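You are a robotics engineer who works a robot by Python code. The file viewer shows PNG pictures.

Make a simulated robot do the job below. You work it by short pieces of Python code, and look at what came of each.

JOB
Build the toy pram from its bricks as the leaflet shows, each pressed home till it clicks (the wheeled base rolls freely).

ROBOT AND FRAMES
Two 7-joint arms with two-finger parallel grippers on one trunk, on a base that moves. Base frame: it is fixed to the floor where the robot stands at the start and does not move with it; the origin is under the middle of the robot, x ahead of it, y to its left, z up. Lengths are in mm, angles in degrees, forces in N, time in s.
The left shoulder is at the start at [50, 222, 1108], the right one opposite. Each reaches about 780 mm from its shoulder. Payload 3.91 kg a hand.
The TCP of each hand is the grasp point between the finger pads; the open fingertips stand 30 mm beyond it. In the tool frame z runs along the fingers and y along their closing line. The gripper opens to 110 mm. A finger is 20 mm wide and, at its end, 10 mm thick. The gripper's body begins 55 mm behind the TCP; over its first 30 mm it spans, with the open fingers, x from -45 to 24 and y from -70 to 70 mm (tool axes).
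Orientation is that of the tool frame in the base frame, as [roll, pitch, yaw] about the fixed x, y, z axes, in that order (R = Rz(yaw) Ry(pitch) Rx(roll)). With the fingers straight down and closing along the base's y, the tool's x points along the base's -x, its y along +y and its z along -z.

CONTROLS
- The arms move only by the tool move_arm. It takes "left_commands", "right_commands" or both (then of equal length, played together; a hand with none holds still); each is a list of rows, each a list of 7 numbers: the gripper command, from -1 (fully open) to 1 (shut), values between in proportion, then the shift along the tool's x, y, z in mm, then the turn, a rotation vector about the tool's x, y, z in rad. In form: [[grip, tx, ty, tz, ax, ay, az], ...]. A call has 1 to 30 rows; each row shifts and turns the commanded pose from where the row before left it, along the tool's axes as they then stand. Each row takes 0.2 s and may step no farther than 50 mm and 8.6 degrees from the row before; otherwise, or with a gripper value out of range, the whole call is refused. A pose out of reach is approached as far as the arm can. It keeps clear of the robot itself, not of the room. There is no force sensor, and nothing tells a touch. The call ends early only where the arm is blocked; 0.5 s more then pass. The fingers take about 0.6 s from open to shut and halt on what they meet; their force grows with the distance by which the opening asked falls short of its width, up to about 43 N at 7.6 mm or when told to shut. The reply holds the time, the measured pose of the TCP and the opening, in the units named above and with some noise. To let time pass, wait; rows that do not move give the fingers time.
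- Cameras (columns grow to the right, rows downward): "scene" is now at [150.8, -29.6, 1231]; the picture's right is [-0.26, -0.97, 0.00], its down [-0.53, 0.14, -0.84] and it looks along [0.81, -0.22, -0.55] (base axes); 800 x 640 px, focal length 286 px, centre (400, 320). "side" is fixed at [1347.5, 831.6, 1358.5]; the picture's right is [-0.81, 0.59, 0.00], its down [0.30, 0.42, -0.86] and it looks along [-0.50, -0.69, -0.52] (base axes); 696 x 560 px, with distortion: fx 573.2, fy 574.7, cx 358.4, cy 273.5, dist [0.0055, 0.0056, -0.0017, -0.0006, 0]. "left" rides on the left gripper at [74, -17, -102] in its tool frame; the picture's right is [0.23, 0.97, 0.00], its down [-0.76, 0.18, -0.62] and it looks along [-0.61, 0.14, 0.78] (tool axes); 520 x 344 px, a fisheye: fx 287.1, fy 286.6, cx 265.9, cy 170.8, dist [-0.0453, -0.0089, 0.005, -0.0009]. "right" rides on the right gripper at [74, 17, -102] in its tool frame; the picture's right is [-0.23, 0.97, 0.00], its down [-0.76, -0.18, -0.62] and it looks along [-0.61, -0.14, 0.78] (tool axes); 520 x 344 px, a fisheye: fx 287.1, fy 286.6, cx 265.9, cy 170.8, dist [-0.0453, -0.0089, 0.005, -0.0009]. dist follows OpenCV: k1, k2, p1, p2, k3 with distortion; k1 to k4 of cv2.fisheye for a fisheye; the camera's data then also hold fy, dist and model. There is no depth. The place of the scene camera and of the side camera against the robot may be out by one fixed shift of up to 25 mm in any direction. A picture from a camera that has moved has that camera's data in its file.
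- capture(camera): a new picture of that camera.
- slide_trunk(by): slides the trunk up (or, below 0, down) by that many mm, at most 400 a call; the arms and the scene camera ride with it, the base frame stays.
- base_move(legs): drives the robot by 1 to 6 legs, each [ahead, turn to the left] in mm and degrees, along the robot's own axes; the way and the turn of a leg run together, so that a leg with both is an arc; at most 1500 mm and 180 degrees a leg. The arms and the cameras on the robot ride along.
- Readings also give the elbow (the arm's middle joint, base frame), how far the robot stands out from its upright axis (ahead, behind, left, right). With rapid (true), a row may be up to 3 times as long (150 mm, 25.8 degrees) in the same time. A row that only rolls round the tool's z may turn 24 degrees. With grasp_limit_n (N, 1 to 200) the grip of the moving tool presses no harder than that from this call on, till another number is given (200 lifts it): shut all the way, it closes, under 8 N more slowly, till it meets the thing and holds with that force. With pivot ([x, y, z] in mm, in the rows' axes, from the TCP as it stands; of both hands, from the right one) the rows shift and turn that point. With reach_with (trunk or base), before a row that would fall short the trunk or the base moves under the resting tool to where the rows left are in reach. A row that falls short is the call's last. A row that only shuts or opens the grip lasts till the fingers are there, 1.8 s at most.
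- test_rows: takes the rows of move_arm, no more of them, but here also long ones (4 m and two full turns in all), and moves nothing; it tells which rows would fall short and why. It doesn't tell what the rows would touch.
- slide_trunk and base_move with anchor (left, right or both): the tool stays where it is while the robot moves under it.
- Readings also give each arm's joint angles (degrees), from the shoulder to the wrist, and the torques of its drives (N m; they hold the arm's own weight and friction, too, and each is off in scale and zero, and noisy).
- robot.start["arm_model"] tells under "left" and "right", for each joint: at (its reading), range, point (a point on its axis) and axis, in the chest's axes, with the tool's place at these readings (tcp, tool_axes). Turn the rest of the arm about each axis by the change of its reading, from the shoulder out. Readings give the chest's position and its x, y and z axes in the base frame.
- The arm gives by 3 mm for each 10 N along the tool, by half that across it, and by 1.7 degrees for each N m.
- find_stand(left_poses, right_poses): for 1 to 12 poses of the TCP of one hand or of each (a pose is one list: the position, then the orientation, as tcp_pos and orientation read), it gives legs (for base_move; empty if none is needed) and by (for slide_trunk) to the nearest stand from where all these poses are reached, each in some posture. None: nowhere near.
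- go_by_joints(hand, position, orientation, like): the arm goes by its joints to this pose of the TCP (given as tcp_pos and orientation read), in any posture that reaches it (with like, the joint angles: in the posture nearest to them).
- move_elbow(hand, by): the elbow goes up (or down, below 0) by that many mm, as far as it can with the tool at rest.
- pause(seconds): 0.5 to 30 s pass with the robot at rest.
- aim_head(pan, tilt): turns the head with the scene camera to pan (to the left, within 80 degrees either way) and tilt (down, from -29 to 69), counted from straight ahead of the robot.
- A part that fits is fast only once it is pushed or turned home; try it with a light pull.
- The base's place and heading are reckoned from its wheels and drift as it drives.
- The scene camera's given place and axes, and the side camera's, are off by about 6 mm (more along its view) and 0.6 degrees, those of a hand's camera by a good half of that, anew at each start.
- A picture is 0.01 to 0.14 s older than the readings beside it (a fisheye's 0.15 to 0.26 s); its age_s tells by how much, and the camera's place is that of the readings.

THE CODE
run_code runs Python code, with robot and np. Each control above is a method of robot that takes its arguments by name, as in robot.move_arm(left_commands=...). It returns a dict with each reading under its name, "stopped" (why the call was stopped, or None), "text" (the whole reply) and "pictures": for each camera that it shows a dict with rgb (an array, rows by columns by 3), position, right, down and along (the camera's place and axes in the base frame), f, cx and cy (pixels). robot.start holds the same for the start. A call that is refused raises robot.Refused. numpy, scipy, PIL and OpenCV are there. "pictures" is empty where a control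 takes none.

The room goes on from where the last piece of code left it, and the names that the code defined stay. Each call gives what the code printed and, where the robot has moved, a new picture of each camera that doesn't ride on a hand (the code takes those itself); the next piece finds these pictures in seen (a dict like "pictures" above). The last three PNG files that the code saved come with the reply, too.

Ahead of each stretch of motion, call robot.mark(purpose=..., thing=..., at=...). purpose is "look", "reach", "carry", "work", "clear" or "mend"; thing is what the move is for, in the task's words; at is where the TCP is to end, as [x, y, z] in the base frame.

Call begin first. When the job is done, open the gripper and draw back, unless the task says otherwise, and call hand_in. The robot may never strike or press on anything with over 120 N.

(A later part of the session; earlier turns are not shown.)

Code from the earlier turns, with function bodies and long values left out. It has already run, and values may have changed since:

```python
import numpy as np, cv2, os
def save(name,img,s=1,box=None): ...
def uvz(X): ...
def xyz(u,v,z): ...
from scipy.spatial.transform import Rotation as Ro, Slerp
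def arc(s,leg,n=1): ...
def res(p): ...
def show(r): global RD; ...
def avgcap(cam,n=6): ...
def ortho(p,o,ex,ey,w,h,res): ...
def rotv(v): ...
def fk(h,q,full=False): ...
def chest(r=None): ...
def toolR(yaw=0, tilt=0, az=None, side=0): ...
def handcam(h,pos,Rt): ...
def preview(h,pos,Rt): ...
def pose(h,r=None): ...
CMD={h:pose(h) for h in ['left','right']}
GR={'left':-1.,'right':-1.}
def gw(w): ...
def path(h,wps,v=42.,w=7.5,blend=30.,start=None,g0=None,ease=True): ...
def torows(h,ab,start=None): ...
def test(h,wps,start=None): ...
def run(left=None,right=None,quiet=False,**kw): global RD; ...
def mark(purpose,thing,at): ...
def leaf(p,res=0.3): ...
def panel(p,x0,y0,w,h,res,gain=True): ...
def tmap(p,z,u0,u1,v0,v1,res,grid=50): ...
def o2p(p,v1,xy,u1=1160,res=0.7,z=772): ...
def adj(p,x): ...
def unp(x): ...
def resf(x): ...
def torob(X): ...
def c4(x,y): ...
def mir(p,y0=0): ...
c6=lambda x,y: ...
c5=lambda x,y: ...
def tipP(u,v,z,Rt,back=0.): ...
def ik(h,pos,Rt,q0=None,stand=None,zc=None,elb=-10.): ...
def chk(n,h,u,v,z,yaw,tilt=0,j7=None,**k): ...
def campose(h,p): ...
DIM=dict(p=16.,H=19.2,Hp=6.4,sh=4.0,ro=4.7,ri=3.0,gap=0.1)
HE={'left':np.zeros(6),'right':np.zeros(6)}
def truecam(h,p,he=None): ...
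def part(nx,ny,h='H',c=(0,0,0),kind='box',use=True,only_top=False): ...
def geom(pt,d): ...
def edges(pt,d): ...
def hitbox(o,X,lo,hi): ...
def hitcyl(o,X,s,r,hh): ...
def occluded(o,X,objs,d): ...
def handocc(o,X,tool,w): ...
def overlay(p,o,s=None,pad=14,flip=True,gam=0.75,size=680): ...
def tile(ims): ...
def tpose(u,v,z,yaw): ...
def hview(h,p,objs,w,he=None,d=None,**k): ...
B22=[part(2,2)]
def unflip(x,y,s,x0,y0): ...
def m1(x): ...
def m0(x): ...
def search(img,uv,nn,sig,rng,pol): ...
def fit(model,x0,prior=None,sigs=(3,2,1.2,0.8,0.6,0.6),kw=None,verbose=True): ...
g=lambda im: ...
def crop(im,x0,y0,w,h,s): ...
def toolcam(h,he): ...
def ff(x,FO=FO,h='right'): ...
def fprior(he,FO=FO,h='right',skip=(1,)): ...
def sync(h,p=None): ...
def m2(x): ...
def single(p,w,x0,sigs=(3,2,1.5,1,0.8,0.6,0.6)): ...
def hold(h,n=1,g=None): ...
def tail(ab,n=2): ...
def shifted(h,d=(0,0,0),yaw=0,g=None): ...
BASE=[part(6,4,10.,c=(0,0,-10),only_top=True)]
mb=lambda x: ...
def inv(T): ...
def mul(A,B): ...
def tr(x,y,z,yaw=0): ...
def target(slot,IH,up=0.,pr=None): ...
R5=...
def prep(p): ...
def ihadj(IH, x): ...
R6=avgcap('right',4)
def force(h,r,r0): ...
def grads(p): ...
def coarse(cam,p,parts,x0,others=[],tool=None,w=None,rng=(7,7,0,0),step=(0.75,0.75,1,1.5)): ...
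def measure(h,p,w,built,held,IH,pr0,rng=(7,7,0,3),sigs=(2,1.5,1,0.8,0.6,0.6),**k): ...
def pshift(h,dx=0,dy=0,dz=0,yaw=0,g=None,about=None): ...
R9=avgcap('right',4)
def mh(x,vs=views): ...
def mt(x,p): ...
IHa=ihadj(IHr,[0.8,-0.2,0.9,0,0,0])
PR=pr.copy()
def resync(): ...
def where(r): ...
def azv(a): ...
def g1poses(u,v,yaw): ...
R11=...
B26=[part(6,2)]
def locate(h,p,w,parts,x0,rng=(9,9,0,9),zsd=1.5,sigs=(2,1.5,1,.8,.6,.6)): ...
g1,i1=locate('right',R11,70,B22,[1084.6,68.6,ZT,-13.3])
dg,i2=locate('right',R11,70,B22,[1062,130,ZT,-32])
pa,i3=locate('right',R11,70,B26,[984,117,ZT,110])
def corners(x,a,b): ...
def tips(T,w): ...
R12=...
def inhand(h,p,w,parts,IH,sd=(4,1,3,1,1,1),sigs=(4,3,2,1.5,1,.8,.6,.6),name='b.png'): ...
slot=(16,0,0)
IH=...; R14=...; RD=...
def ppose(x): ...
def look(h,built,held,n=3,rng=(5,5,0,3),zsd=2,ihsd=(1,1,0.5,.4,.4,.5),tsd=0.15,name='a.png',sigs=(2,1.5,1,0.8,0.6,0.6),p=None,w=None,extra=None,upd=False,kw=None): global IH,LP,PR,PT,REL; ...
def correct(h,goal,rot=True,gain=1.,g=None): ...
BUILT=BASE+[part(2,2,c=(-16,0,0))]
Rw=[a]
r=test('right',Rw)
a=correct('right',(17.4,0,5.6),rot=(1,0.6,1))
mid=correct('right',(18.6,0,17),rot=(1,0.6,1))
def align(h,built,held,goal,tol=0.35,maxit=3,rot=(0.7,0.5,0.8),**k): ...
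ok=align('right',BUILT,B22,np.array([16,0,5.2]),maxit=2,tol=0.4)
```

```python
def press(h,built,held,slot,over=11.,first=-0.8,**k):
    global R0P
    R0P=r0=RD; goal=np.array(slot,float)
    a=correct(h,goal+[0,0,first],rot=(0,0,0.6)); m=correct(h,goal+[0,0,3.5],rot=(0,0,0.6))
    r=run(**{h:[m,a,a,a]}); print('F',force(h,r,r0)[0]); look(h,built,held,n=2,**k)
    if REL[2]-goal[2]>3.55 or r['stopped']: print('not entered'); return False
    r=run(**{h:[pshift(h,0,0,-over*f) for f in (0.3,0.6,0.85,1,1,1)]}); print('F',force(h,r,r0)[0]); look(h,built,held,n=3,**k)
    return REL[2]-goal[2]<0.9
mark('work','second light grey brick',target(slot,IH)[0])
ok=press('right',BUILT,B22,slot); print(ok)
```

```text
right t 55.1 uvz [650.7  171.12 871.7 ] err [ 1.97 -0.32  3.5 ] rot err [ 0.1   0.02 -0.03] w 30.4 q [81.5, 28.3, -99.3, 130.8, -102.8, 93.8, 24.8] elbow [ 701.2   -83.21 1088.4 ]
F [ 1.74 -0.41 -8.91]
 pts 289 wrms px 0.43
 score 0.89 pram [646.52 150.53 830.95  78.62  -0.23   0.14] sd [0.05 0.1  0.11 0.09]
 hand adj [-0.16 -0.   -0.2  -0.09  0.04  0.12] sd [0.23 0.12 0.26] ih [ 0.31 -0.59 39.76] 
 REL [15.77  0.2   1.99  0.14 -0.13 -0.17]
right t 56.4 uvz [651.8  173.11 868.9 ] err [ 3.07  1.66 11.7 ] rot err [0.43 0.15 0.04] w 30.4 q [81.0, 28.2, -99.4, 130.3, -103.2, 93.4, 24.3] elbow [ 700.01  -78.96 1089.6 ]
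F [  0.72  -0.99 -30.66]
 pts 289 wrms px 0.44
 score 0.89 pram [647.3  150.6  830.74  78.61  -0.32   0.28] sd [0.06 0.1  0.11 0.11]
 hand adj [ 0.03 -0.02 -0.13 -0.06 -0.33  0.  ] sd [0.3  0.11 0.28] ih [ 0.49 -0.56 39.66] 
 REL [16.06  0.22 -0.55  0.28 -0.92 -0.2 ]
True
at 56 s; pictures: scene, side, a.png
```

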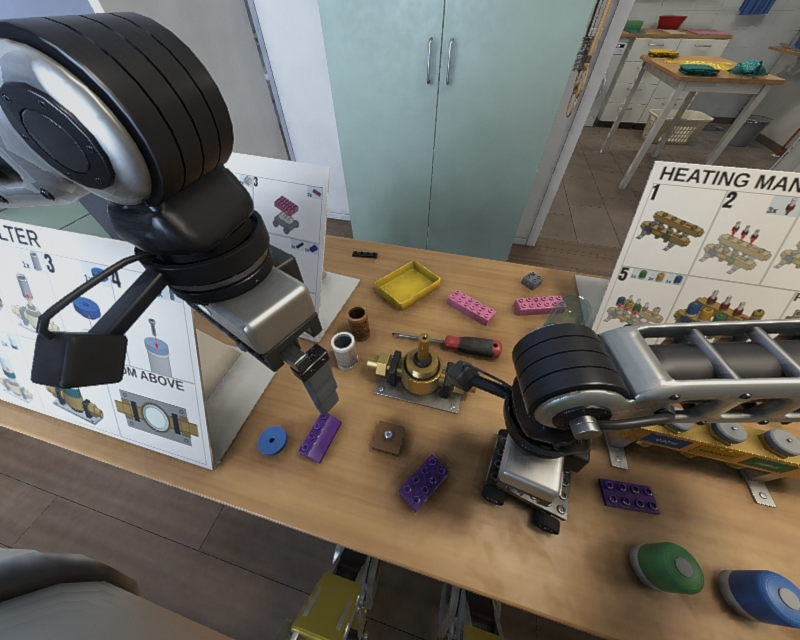

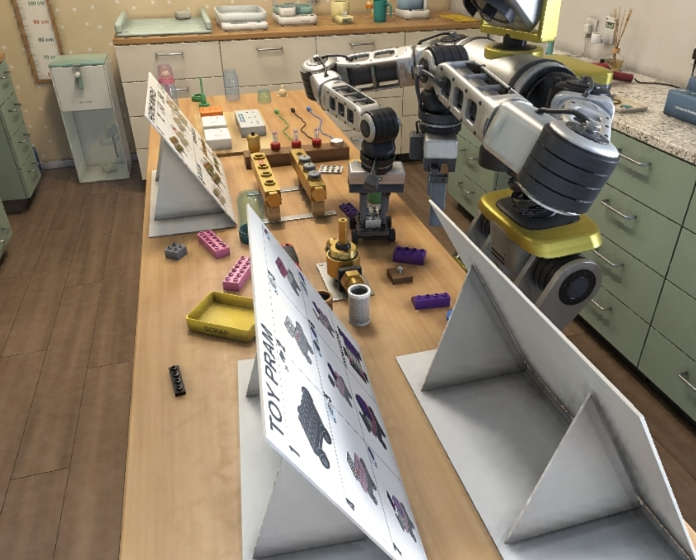

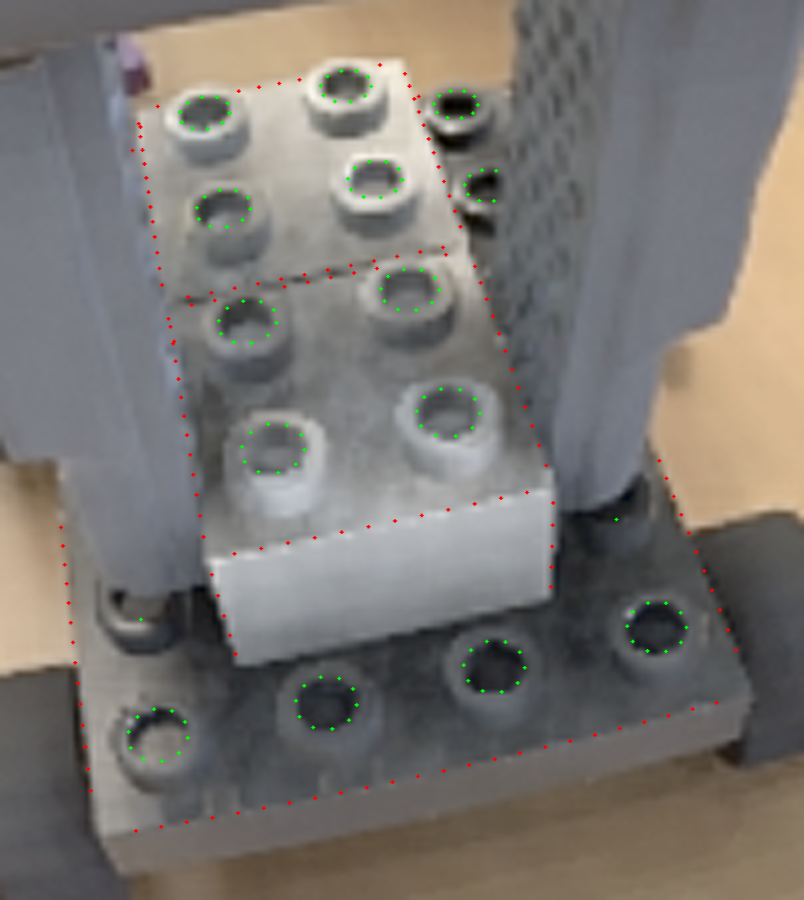

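```python
h='right'
run(right=[pshift(h,0,0,z) for z in (6,11,14.5,16,16,16)])
look(h,BUILT,B22,rng=(5,5,5,0),zsd=4,n=2,name=None)
if abs(REL[2])<1.2:
    lift=PR[2]-830.7; print('lifted',lift)
    mark('carry','the pram base',CMD[h][0]+xyz(20,12,-4))
    c0=xyz(*PR[:3]); Q=rotv([0,0,np.radians(98-PR[3])]); c1=xyz(670,160,PR[2])
    a=(c1+Q@(CMD[h][0]-c0),Q@CMD[h][1],None); b=(a[0]-[0,0,lift+0.8],a[1],None)
    run(right=tail(path(h,[a],v=12,w=6)+path(h,[b],v=4,start=a[:2]),2))
    PR=np.array([670,160,830.7,98.]); look(h,BUILT,B22,rng=(5,5,2,3),n=2)
```

```text
right t 57.7 uvz [651.28 170.69 871.6 ] err [ 2.55 -0.76 -1.6 ] rot err [0.12 0.11 0.06] w 30.4 q [81.4, 28.4, -99.2, 131.0, -102.8, 93.9, 24.7] elbow [ 698.73  -81.64 1088.1 ]
 pts 289 wrms px 0.45
 score 0.88 pram [647.13 149.16 833.92  78.77  -0.45   0.49] sd [0.06 0.1  0.11 0.11]
 hand adj [-0.26  0.04 -0.37 -0.05 -0.09  0.11] sd [0.34 0.12 0.34] ih [ 0.24 -0.64 39.94] 
 REL [15.69  0.3  -0.92  0.41 -0.59 -0.18]
lifted 3.2169101367879875
right t 59.8 uvz [665.67 180.99 870.7 ] err [ 1.49 -0.59  1.52] rot err [ 0.13 -0.25  0.09] w 30.4 q [83.7, 26.4, -101.5, 129.1, -105.1, 91.5, 6.1] elbow [ 703.38  -73.21 1101.5 ]
 pts 290 wrms px 0.46
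 score 0.91 pram [669.74 159.28 830.5   97.81  -0.63   0.52] sd [0.06 0.11 0.11 0.12]
 hand adj [-0.46  0.08 -0.66  0.03  0.02  0.12] sd [0.29 0.1  0.28] ih [ 0.08 -0.69 40.26] 
 REL [15.51  0.34 -1.14  0.25 -0.56 -0.16]
at 60 s; pictures: scene, side, a.png
```

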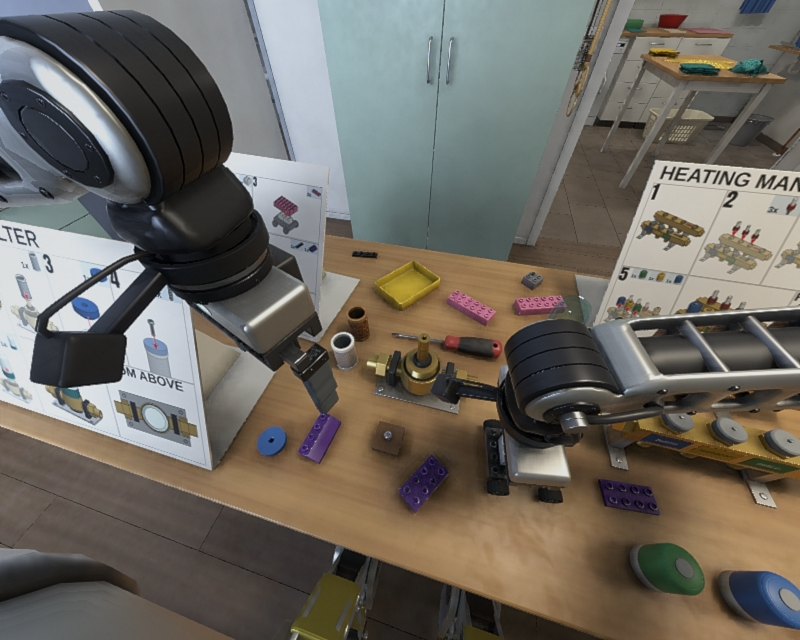

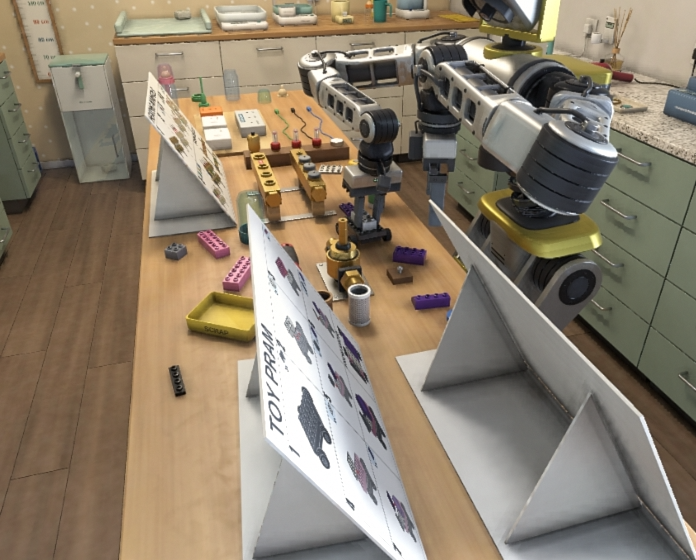

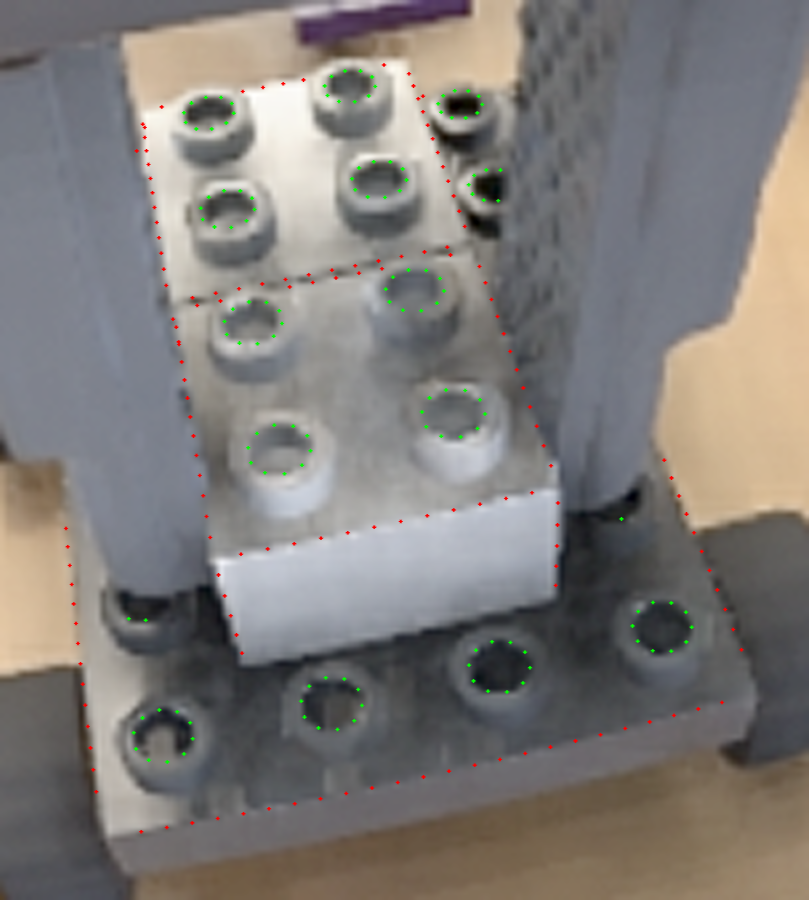

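```python
BUILT=BASE+[part(2,2,c=(-16,0,0)),part(2,2,c=(16,0,0))]
def release(h,w,up=40):
    run(**{h:[pshift(h,0,0,0,g=gw(w))]})
    return (CMD[h][0]-CMD[h][1][:,2]*up,CMD[h][1],gw(w+4))
mark('clear','second light grey brick',CMD[h][0]+[0,0,40])
u0=release(h,46)
Rg=toolR(pa[3]+90-360,0); G=tipP(pa[0],pa[1],799+8.5,Rg)
Rw=[u0,(xyz(740,175,975),toolR(-105,5),gw(75)),(xyz(880,160,990),toolR(-140,2),gw(100)),(G+xyz(-8,4,125),Rg,gw(108)),(G+[0,0,50],Rg,gw(108))]
r=test(h,Rw+[(G,Rg)])
if 'every row' in r['text']:
    mark('reach','first pink brick',G)
    run(right=tail(path(h,Rw)))
    R15=avgcap(h,3); save('a.png',R15['rgb'][::-1,::-1].copy(),2)
    pa2,im=locate(h,R15,108,B26,pa); save('b.png',im)
```

```text
right t 60.4 uvz [666.81 182.24 869.  ] err [ 2.64  0.67 -0.18] rot err [0.16 0.26 0.01] w 46.1 q [83.6, 26.4, -101.4, 128.7, -104.7, 91.4, 5.6] elbow [ 703.38  -73.21 1101.5 ]
every row is in reach
right t 64.0 uvz [990.73 117.13 885.2 ] err [ 2.66 -0.03 -2.3 ] rot err [0.19 0.07 0.04] w 106.4 q [83.9, 10.8, -89.6, 37.2, -92.9, 84.9, 7.0] elbow [ 726.53    5.22 1101.8 ]
[986.7  117.27 798.77 109.55] sd [0.07 0.03 0.14 0.06] score 0.93
at 64 s; pictures: scene, side, a.png, b.png
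```

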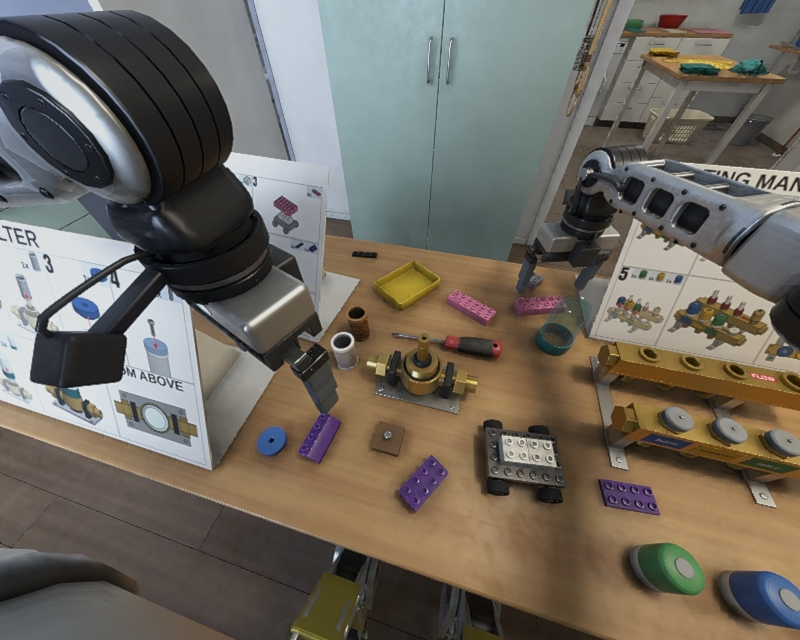

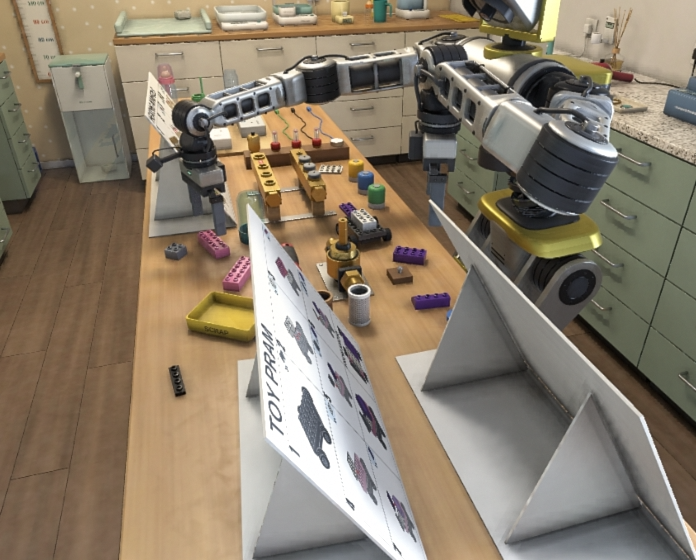

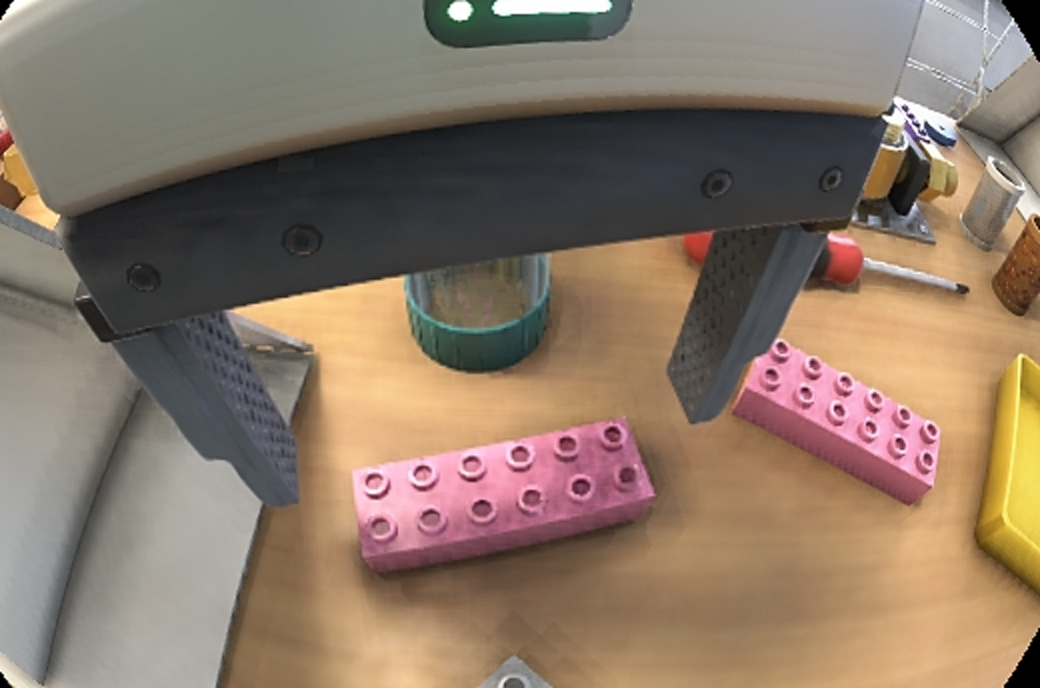

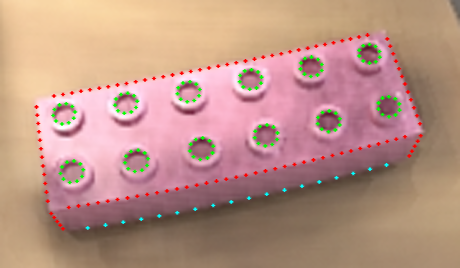

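```python
def grab(h,P_,tool,wopen,v=22):
    """descend along the tool to pose 'tool', shut; returns piece-in-tool guess"""
    G,Rg=tool
    ab=path(h,[(G-Rg[:,2]*28,Rg,gw(wopen)),(G,Rg,gw(wopen))],v=v)
    r=run(**{h:ab+[ab[-1],(G,Rg,1.)]})
    if r['stopped']: print(r['text'])
    return mul(inv(tool),P_)
sync(h,R15)
Rg=toolR(pa2[3]+90-360,0); G=tipP(pa2[0],pa2[1],pa2[2]+4.5,Rg)+Rg[:,0]*4.5
IH=grab(h,tpose(*pa2),(G,Rg),110); w=RD['right_grip_width']
R16=avgcap(h,2); IH=inhand(h,R16,w,B26,IH,sd=(3,3,3,.7,.7,1),name='a.png')
```

```text
right settled [989.16 115.74 884.98] off [ 1.1  -1.42 -2.52] [0.05 0.14 0.16]
right t 66.1 uvz [991.42 117.59 835.8 ] err [ 0.47 -1.19  2.53] rot err [ 0.19  0.07 -0.05] w 94.3 q [79.3, 6.7, -90.4, 29.1, -93.7, 80.0, 3.2] elbow [ 723.19   26.63 1079.8 ]
 pts 244 wrms px 0.41
adj [-0.05 -0.24 -3.    0.16  0.24 -0.02] sd [0.05 0.08 0.1  0.15 0.16 0.11] pos [-4.26  0.05 37.5 ]
at 66 s; pictures: scene, side, a.png
```

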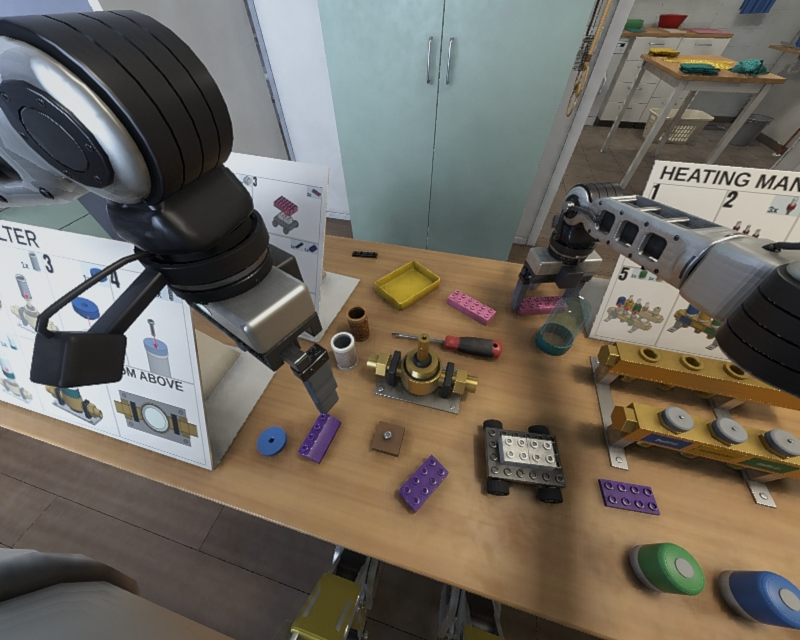

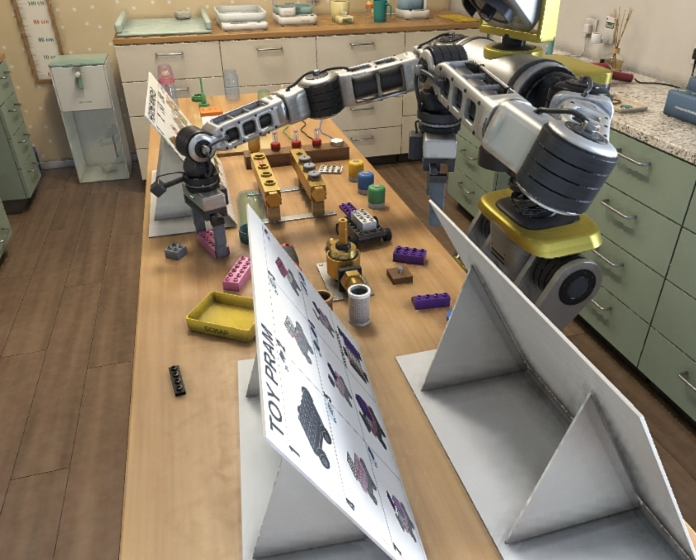

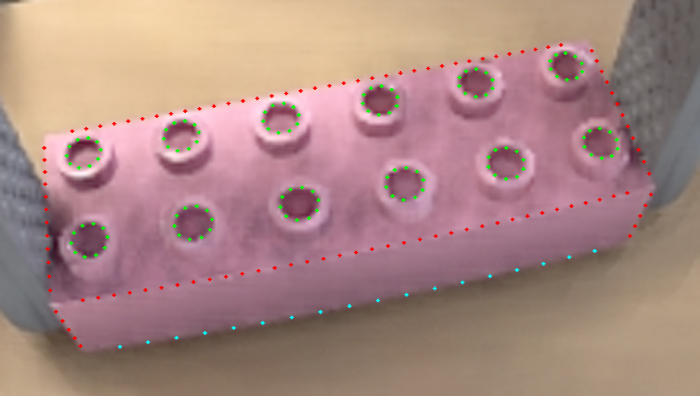

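```python
slot=(0,16,19.2)
T=target(slot,IH,30)
Rw=[(CMD[h][0]+xyz(-3,3,135),CMD[h][1],None),(xyz(800,165,985),toolR(-168,0),None),(T[0]+xyz(15,0,25),T[1],None),(T[0],T[1],None)]
r=test(h,Rw+[target(slot,IH,-10)])
if 'every row' in r['text']:
    mark('carry','first pink brick',target(slot,IH)[0])
    run(right=tail(path(h,Rw),3)); look(h,BUILT,B26,upd=True,rng=(7,7,0,3))
```

```text
every row is in reach
right t 69.6 uvz [658.82 157.77 919.3 ] err [0.8  0.2  2.09] rot err [-0.24  0.03  0.06] w 94.3 q [87.5, 39.2, -92.8, 136.1, -94.6, 88.3, 89.2] elbow [ 674.69 -130.89 1119.2 ]
 pts 606 wrms px 0.37
 score 0.76 pram [667.84 160.41 831.86  97.64   0.46   0.25] sd [0.05 0.03 0.13 0.06]
 hand adj [ 0.1  -0.36  0.09 -0.68 -0.32 -0.17] sd [0.05 0.08 0.1 ] ih [-3.91 -0.06 37.41] 
 REL [-1.81 15.13 50.82 -1.12 -0.41  0.02]
at 70 s; pictures: scene, side, a.png
```

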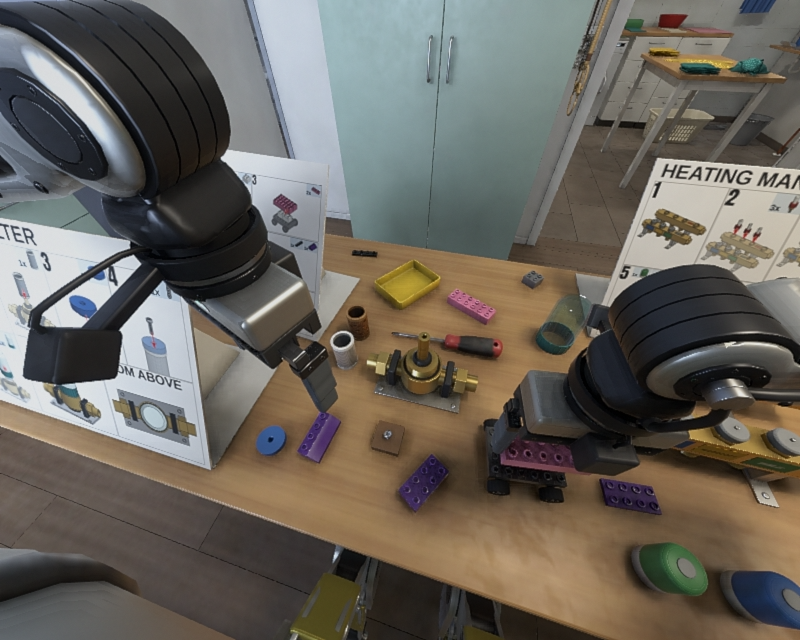

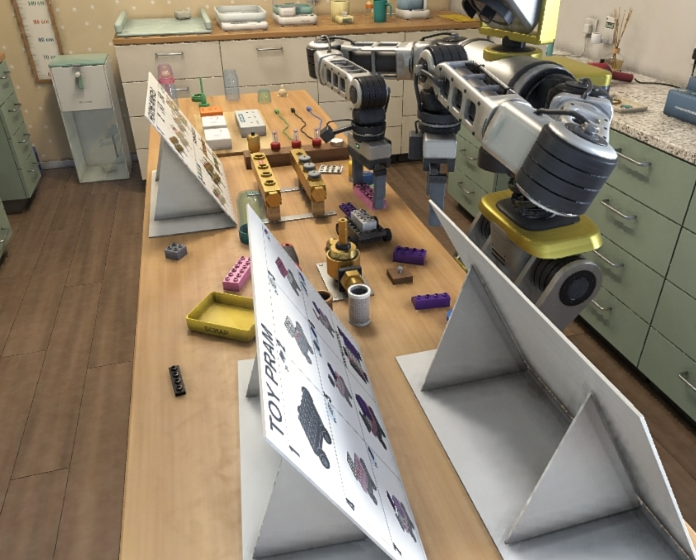

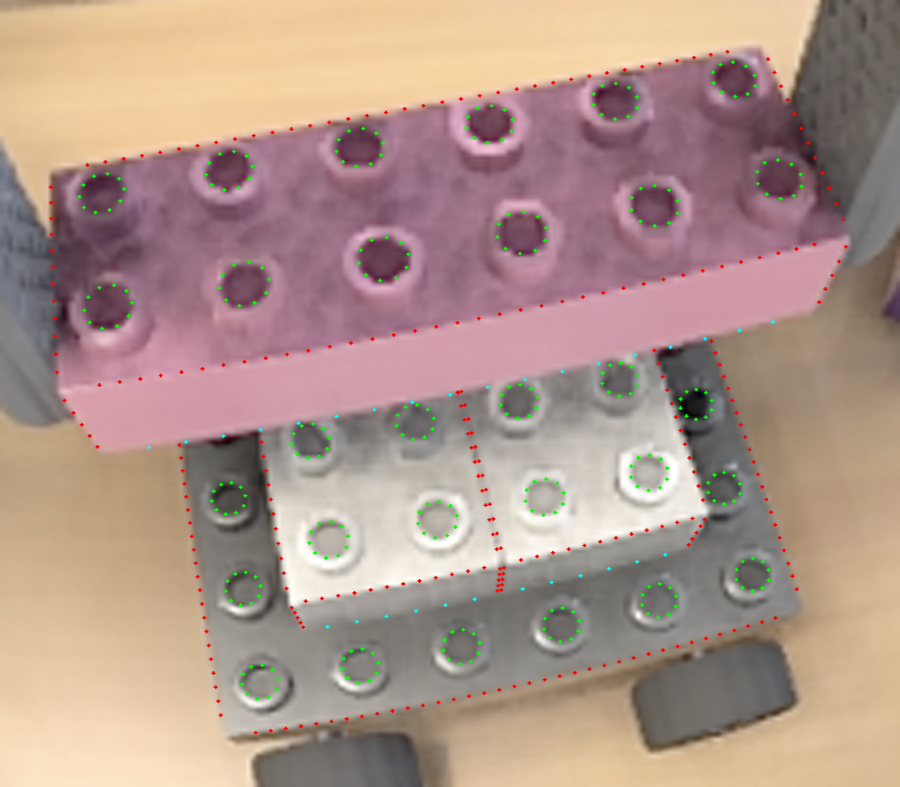

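```python
R17=LP
B1=BASE+[part(2,2,c=lambda d:(-16,0,0))]
BB=BASE+[part(2,2,c=(-16,0,0)),part(2,2,c=(16,0,0))]
B22n=[part(2,2,use=False)]; B26n=[part(6,2,use=False)]
IH1=(np.array([2.15,0,36.6]),IHa[1]); IH2_=(np.array([0.3,-0.5,39.7]),IHa[1])
VS=[(R5,30.5,[(BASE,[644.76,147.17,830.76,78.23])],(B22n,IH1)),(R6,30.5,[(BASE,[645.18,147.29,831.21,78.38])],(B22n,IH1)),(R9,30.5,[(BASE,[646.31,147.09,831.14,78.24])],(B22n,IH1)),
(R14,30.5,[(B1,[647.03,151.32,830.79,78.2])],(B22n,IH2_)),(R17,94.3,[(BB,list(PR))],(B26n,IH)),(R15,106.4,[(B26,list(pa2))],None),(R11,70,[(B22,list(g1)),(B22,list(dg)),(B26,list(pa))],None),(R12,66,[(B22,list(g1)),(B22,list(dg)),(B26,list(pa))],None)]
def mc(x):
    out=[];k=9; d=dict(DIM,H=x[6],sh=x[7],gap=x[8])
    for p,w_,obs,hd_ in VS:
        he=x[:6].copy(); he[3:5]+=x[k:k+2]; zz=x[k+2]; k+=3; objs=[]
        for parts,q in obs: objs.append((parts,tpose(x[k],x[k+1],q[2]+zz if len(obs)==1 else 799+zz,x[k+2]))); k+=3
        if hd_: objs.append((hd_[0],mul(campose('right',p),hd_[1])))
        out.append(hview('right',p,objs,w_,he,d))
    return out
x0=list(HE['right'])+[19.2,4.0,0.3]; ni=[]
for p,w_,obs,hd_ in VS:
    ni+=[len(x0),len(x0)+1]; x0+=[0,0,0]
    for parts,q in obs: x0+=[q[0],q[1],q[3]]
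x0=np.array(x0)
xk,sd,o=fit(mc,x0,prior=lambda x:np.r_[fprior(x[:6])*np.r_[np.ones(14),1,1,1,.6,.6,1],x[ni]/0.08,(x[6:9]-x0[6:9])/[.5,.3,.1]],sigs=(1.5,1,.7,.6),verbose=False)
print(xk[:9],sd[:9]); print(xk[ni]); print('z',[round(xk[i+2]+(v[2][0][1][2] if len(v[2])==1 else 799),1) for i,v in zip(ni[::2],VS)]); print(fprior(xk[:6]))
```

```text
[-2.57 -3.01 -0.87  0.23  0.62 -0.08 19.2   4.05  0.21] [0.35 0.4  0.52 0.07 0.08 0.18 0.08 0.03 0.02]
[ 0.05 -0.02 -0.01  0.   -0.01  0.02 -0.   -0.09  0.05  0.02 -0.01  0.01
 -0.03 -0.02 -0.03  0.1 ]
z [np.float64(830.1), np.float64(830.7), np.float64(830.6), np.float64(830.2), np.float64(831.2), np.float64(798.0), np.float64(797.9), np.float64(798.4)]
[-1.43  0.    0.83 -0.09  1.2   0.14  0.33  0.13 -0.23 -0.81 -0.85 -0.07
 -0.13  0.9  -1.03 -1.21 -0.35  0.76  2.06 -0.27]
at 70 s; pictures: none, as the robot has not moved
```

```python
HE['right']=xk[:6].copy(); DIM.update(gap=0.25,sh=4.0)
look(h,BUILT,B26,p=R17,upd=True,ihsd=(2,2,2,.7,.7,.7),name=None)
goal=np.array(slot)+[0,0,5.4]
a=correct(h,goal+[0,0,1.0],rot=(0.7,0.7,1))
run(right=tail(path(h,[a],v=12),3)); look(h,BUILT,B26,upd=True)
```

```text
pts 604 wrms px 0.37
 score 0.87 pram [668.08 160.54 831.37  97.62   0.07   0.13] sd [0.05 0.03 0.13 0.06]
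 hand adj [ 0.02  0.1  -0.58 -0.53 -0.15 -0.05] sd [0.05 0.09 0.1 ] ih [-4.   -0.08 38.  ] 
 REL [-1.79 15.14 50.84 -1.26 -0.44 -0.01]
right t 71.1 uvz [659.4  160.94 893.8 ] err [1.91 1.43 1.89] rot err [ 0.13 -0.41  0.06] w 94.3 q [84.2, 38.1, -95.7, 134.7, -99.4, 86.7, 89.3] elbow [ 681.68 -127.25 1105.1 ]
 pts 528 wrms px 0.35
 score 0.86 pram [667.31 161.13 830.33  97.64   0.01   0.1 ] sd [0.04 0.03 0.13 0.06]
 hand adj [ 0.01 -0.02  0.09  0.12 -0.06 -0.04] sd [0.05 0.09 0.1 ] ih [-3.99 -0.08 37.9 ] 
 REL [ 2.23 14.25 25.88 -0.63 -0.39 -0.03]
at 71 s; pictures: scene, side, a.png
```

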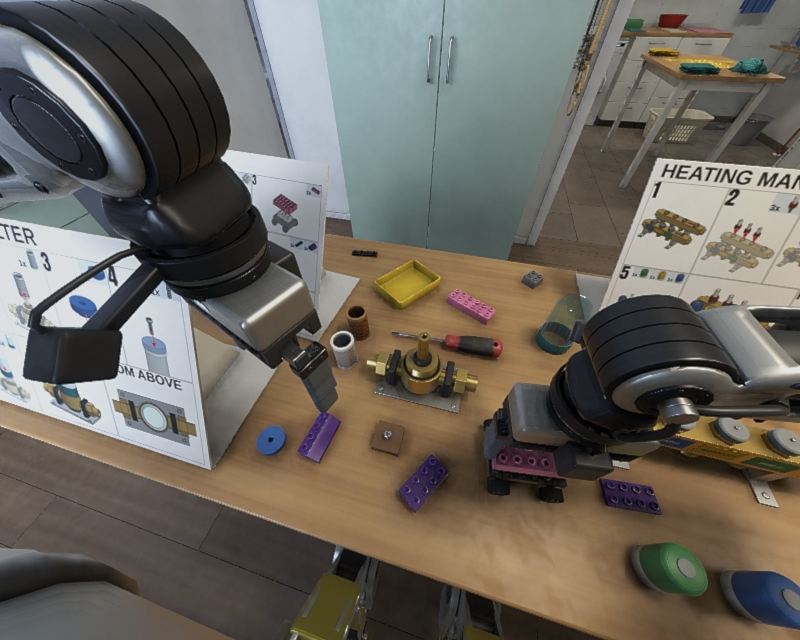

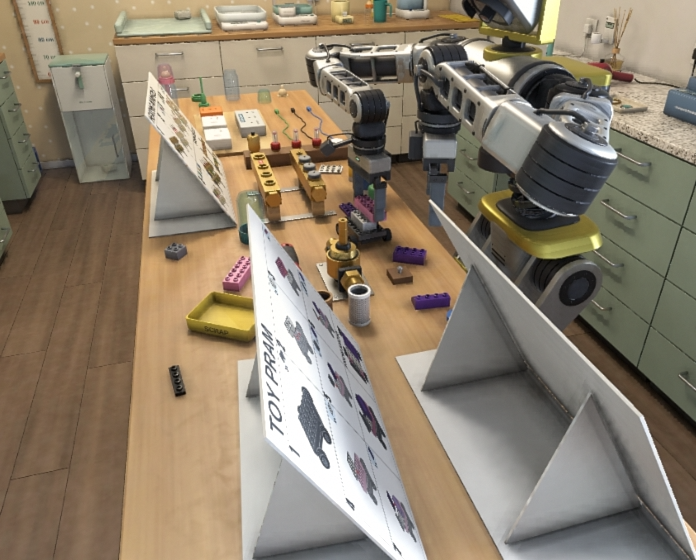

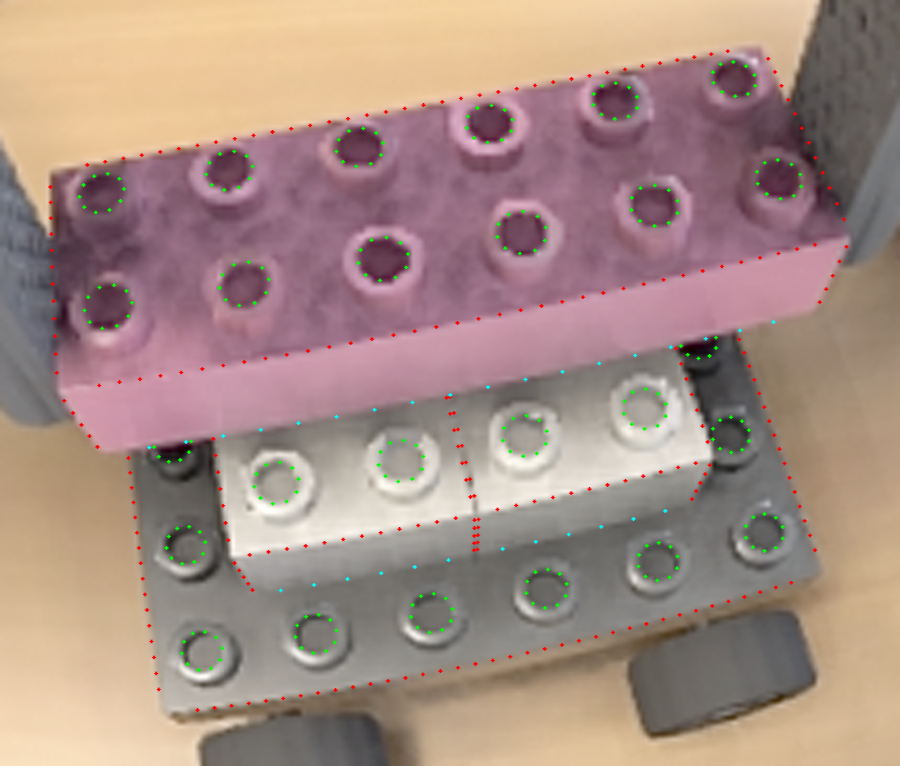

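```python
ok=align(h,BUILT,B26,goal,maxit=3,tol=0.4); print(ok)
if ok:
    mark('work','first pink brick',target(slot,IH)[0])
    ok=press(h,BUILT,B26,slot,ihsd=(1,1,0.7,1,.4,.5)); print(ok)
```

```text
right t 72.0 uvz [656.33 159.11 892.1 ] err [0.01 1.87 1.51] rot err [ 0.21 -0.34  0.13] w 94.3 q [84.1, 38.6, -95.8, 135.0, -99.2, 86.7, 89.1] elbow [ 677.89 -127.64 1102.2 ]
 pts 542 wrms px 0.35
 score 0.89 pram [667.54 159.57 830.34  97.71   0.06   0.05] sd [0.04 0.03 0.11 0.05]
 hand adj [-0.03  0.02 -0.03  0.03  0.07  0.04] sd [0.05 0.09 0.1 ] ih [-4.01 -0.06 37.93] 
 REL [-0.09 17.27 24.59 -0.22 -0.16 -0.01]
right t 72.9 uvz [657.87 159.87 891.3 ] err [0.21 2.3  0.71] rot err [-0.35 -0.07  0.04] w 94.3 q [84.1, 37.9, -95.9, 134.2, -98.8, 87.1, 88.9] elbow [ 675.48 -129.23 1103.7 ]
 pts 532 wrms px 0.39
 score 0.87 pram [667.5  159.57 829.27  97.73   0.07   0.13] sd [0.05 0.03 0.13 0.06]
 hand adj [ 0.02 -0.02  0.03 -0.02 -0.09 -0.04] sd [0.05 0.09 0.1 ] ih [-3.97 -0.11 37.87] 
 REL [-0.21 16.23 23.85  0.29  0.22 -0.08]
True
right t 73.8 uvz [658.49 160.2  889.4 ] err [0.64 2.38 4.26] rot err [-0.14 -0.14 -0.02] w 94.3 q [83.8, 37.8, -96.0, 133.9, -99.2, 87.0, 88.8] elbow [ 676.69 -124.24 1101.8 ]
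F [ 1.43  0.32 -9.63]
 pts 528 wrms px 0.36
 score 0.84 pram [668.54 161.23 830.28  97.61   0.08   0.04] sd [0.04 0.03 0.12 0.06]
 hand adj [-0.02  0.02 -0.04 -0.02  0.06  0.03] sd [0.05 0.09 0.1 ] ih [-4.   -0.06 37.95] 
 REL [ 0.12 15.77 22.33  0.1   0.4   0.04]
right t 75.3 uvz [658.63 161.62 886.7 ] err [ 0.77  3.81 12.56] rot err [ 0.45 -0.76  0.08] w 94.3 q [83.2, 38.2, -96.3, 134.2, -100.5, 86.3, 88.7] elbow [ 677.43 -126.95 1100.3 ]
F [  4.74   0.34 -30.82]
 pts 520 wrms px 0.36
 score 0.83 pram [667.32 161.77 829.62  97.68   0.17  -0.03] sd [0.04 0.03 0.12 0.05]
 hand adj [-0.04 -0.01 -0.03 -0.11  0.07  0.04] sd [0.05 0.09 0.1 ] ih [-3.97 -0.05 37.93] 
 REL [ 0.07 15.75 19.26 -0.65 -0.19  0.07]
True
at 75 s; pictures: scene, side, a.png
```

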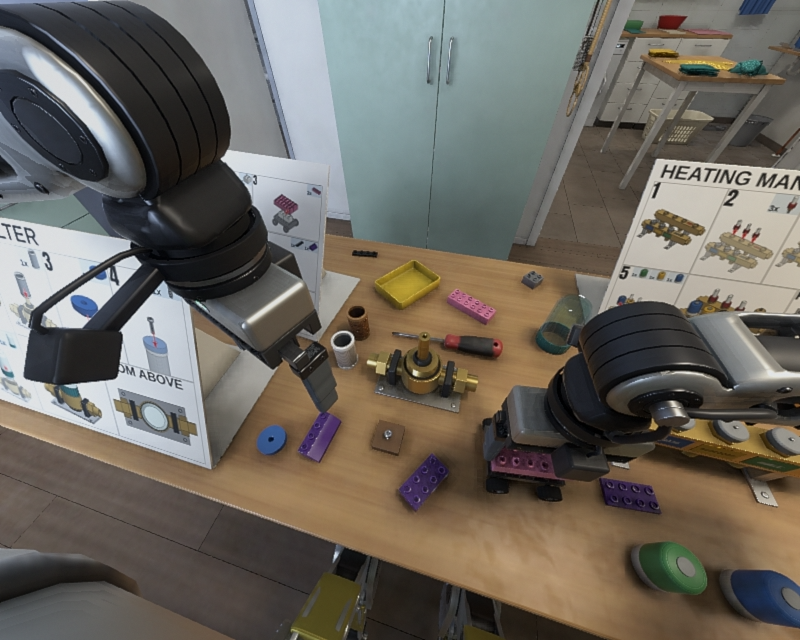

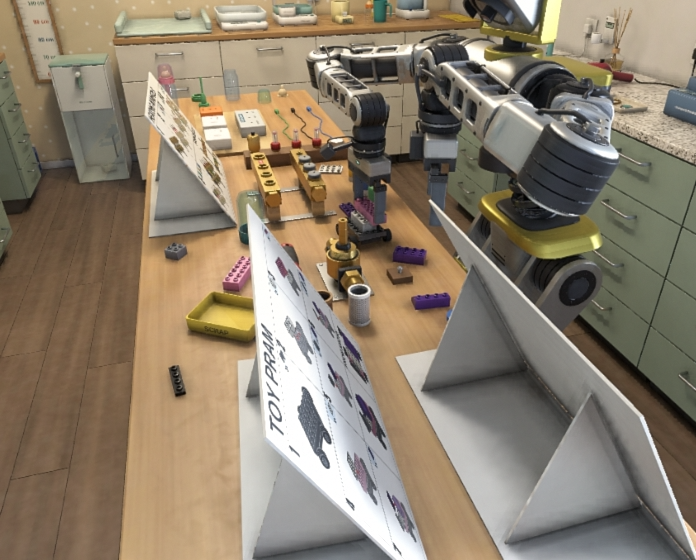

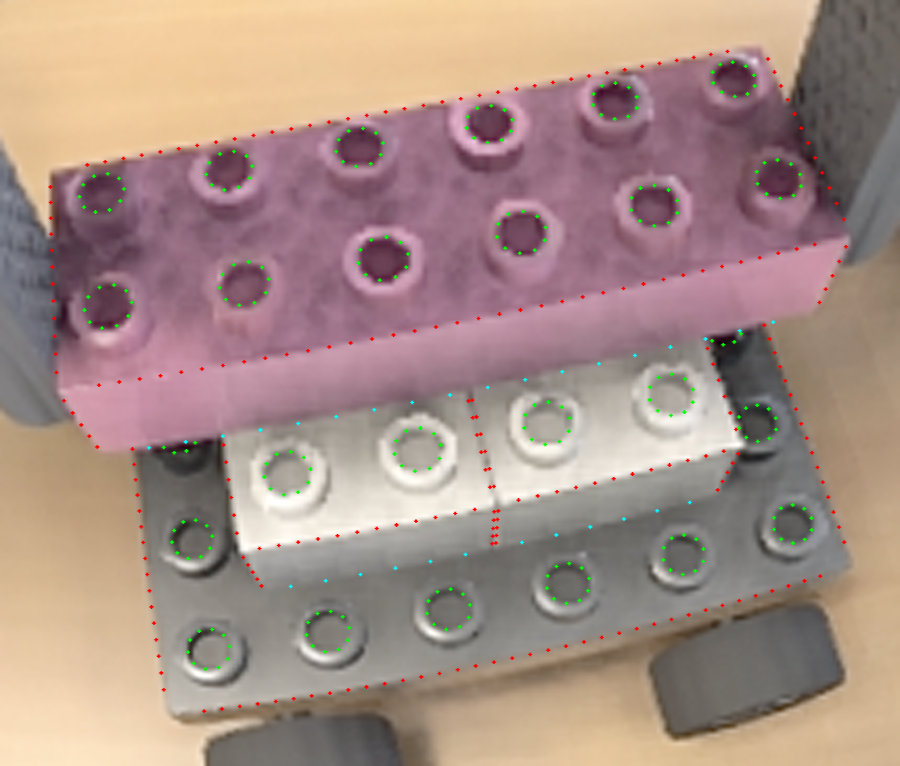

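```python
def unload(h,w,dz=11.3,up=40):
    run(**{h:[pshift(h,0,0,dz*0.55),pshift(h,0,0,dz),pshift(h,0,0,dz),pshift(h,0,0,dz,g=gw(w))]})
    return (CMD[h][0]-CMD[h][1][:,2]*up,CMD[h][1],gw(w))
pb,im=locate(h,R15,106.4,B26,[943,253,798.5,65]); save('b.png',im)
BUILT=BASE+[part(2,2,c=(-16,0,0)),part(2,2,c=(16,0,0)),part(6,2,c=(0,16,19.2))]
mark('clear','first pink brick',CMD[h][0]+[0,0,50])
u0=unload(h,110,up=45)
Rg=toolR(pb[3]+90-360,0); G=tipP(pb[0],pb[1],pb[2]+4.5,Rg)-Rg[:,0]*3.5
Rw=[u0,(xyz(760,175,960),toolR(-185,0),None),(G+xyz(-25,-15,95),Rg,None),(G+[0,0,45],Rg,None)]
r=test(h,Rw+[(G,Rg)])
if 'every row' in r['text']:
    mark('reach','second pink brick',G)
    run(right=tail(path(h,Rw),3))
    R18=avgcap(h,3); save('a.png',R18['rgb'][::-1,::-1].copy(),2)
    pb2,im=locate(h,R18,110,B26,pb); save('b.png',im)
```

```text
[945.68 254.91 798.58  63.68] sd [0.17 0.23 0.27 0.09] score 0.91
right t 76.4 uvz [660.12 159.5  888.3 ] err [2.26 1.69 2.86] rot err [ 0.18 -0.3   0.08] w 110.2 q [83.3, 38.4, -96.0, 133.9, -99.7, 86.5, 88.0] elbow [ 672.53 -126.88 1102.9 ]
every row is in reach
right t 79.3 uvz [943.6  256.81 881.7 ] err [1.06 0.34 3.62] rot err [ 0.   -0.22 -0.28] w 110.2 q [83.1, -1.4, -91.3, 43.1, -94.1, 84.1, 71.4] elbow [ 725.86   71.82 1103.1 ]
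[945.13 256.74 797.21  63.44] sd [0.05 0.04 0.13 0.05] score 0.93
at 79 s; pictures: scene, side, a.png, b.png
```

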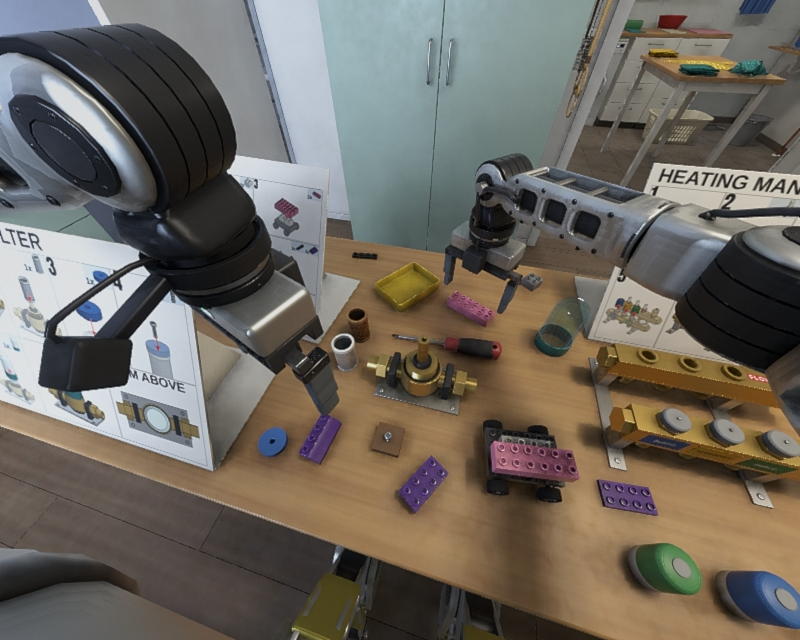

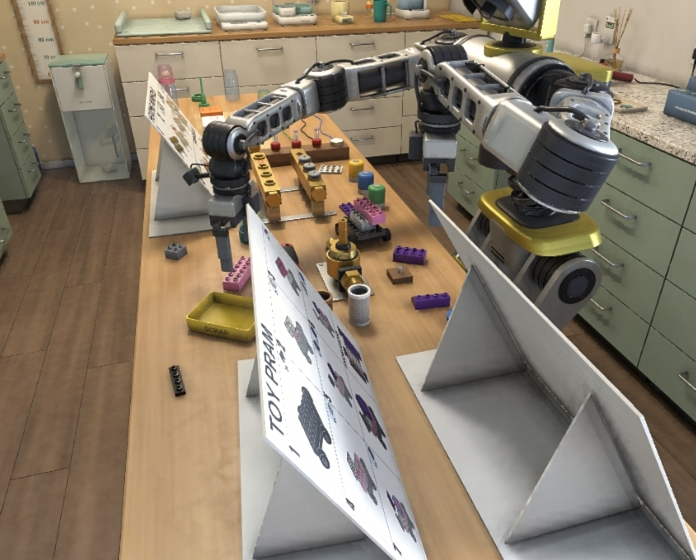

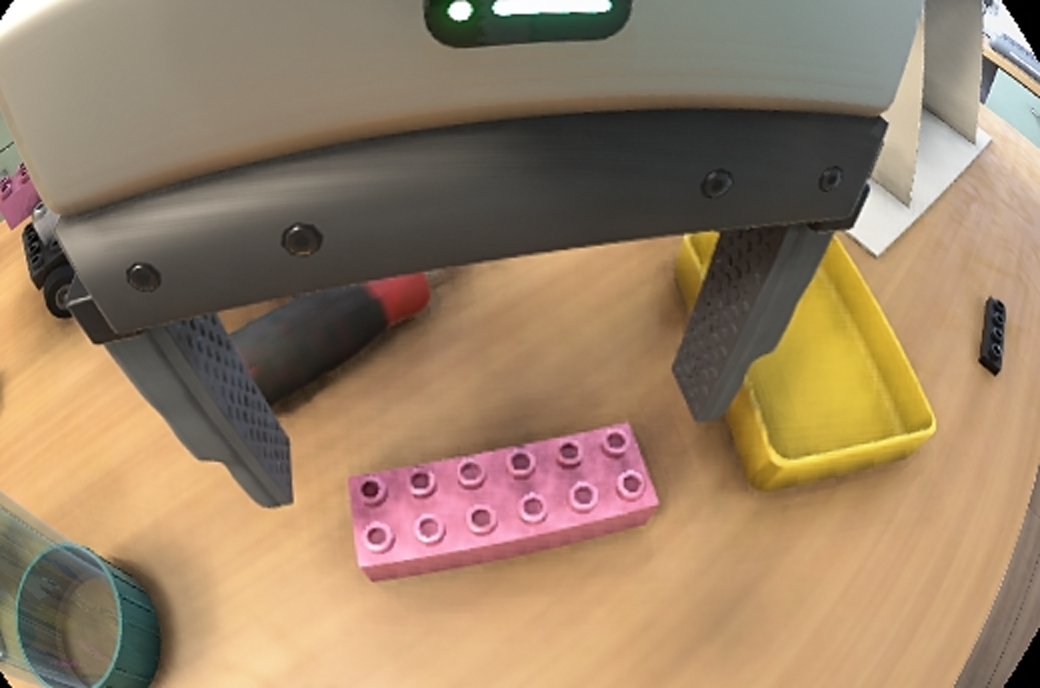

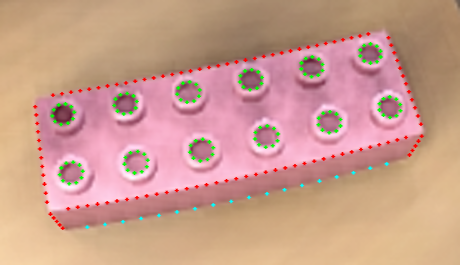

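```python
sync(h,R18)
Rg=toolR(pb2[3]+90-360,0); G=tipP(pb2[0],pb2[1],pb2[2]+5,Rg)-Rg[:,0]*3.0
IH=grab(h,tpose(*pb2),(G,Rg),110); w=RD['right_grip_width']
R19=avgcap(h,2); IH=inhand(h,R19,w,B26,IH,sd=(3,3,3,.7,.7,1),name='b.png')
slot=(0,-16,19.2); PR[2]=830.3
T=target((0,-21,19.2),IH,30)
Rw=[(CMD[h][0]+xyz(-5,-5,80),CMD[h][1],None),(xyz(790,180,945),toolR(-185,0),None),(T[0]+xyz(12,0,15),T[1],None),(T[0],T[1],None)]
r=test(h,Rw+[target(slot,IH,-10)])
if 'every row' in r['text'] and 92<w<96:
    mark('carry','second pink brick',target(slot,IH)[0])
    run(right=tail(path(h,Rw),3)); look(h,BUILT,B26,upd=True,rng=(7,7,0,3),ihsd=(1,1,1,.7,.7,.7))
```

```text
right settled [941.89 256.97 880.36] off [-0.65  0.5   2.28] [-0.1  -0.16 -0.14]
right t 81.6 uvz [944.36 260.05 831.  ] err [ 1.91  1.97 -1.21] rot err [-0.   -0.22 -0.04] w 95.1 q [78.0, -4.2, -91.6, 37.2, -96.9, 80.1, 68.8] elbow [ 719.99   86.29 1075.9 ]
 pts 244 wrms px 0.33
adj [-0.01 -0.41  1.57  0.39 -0.28 -0.18] sd [0.05 0.07 0.1  0.13 0.16 0.09] pos [ 3.41  0.01 33.43]
every row is in reach
right t 84.5 uvz [687.71 165.77 912.3 ] err [ 3.2   1.52 -0.6 ] rot err [ 0.06  0.19 -0.36] w 95.1 q [83.1, 37.5, -90.3, 129.6, -97.4, 90.2, 84.5] elbow [ 681.22 -123.27 1103.2 ]
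 pts 458 wrms px 0.40
 score 0.91 pram [668.8  159.33 829.07  97.91   0.06  -0.09] sd [0.07 0.05 0.11 0.11]
 hand adj [-0.11 -0.29  0.31 -0.35  0.43  0.29] sd [0.05 0.07 0.09] ih [ 3.7   0.12 33.12] 
 REL [  1.89 -21.32  49.97  -0.35   0.44  -0.15]
at 85 s; pictures: scene, side, b.png, a.png
```

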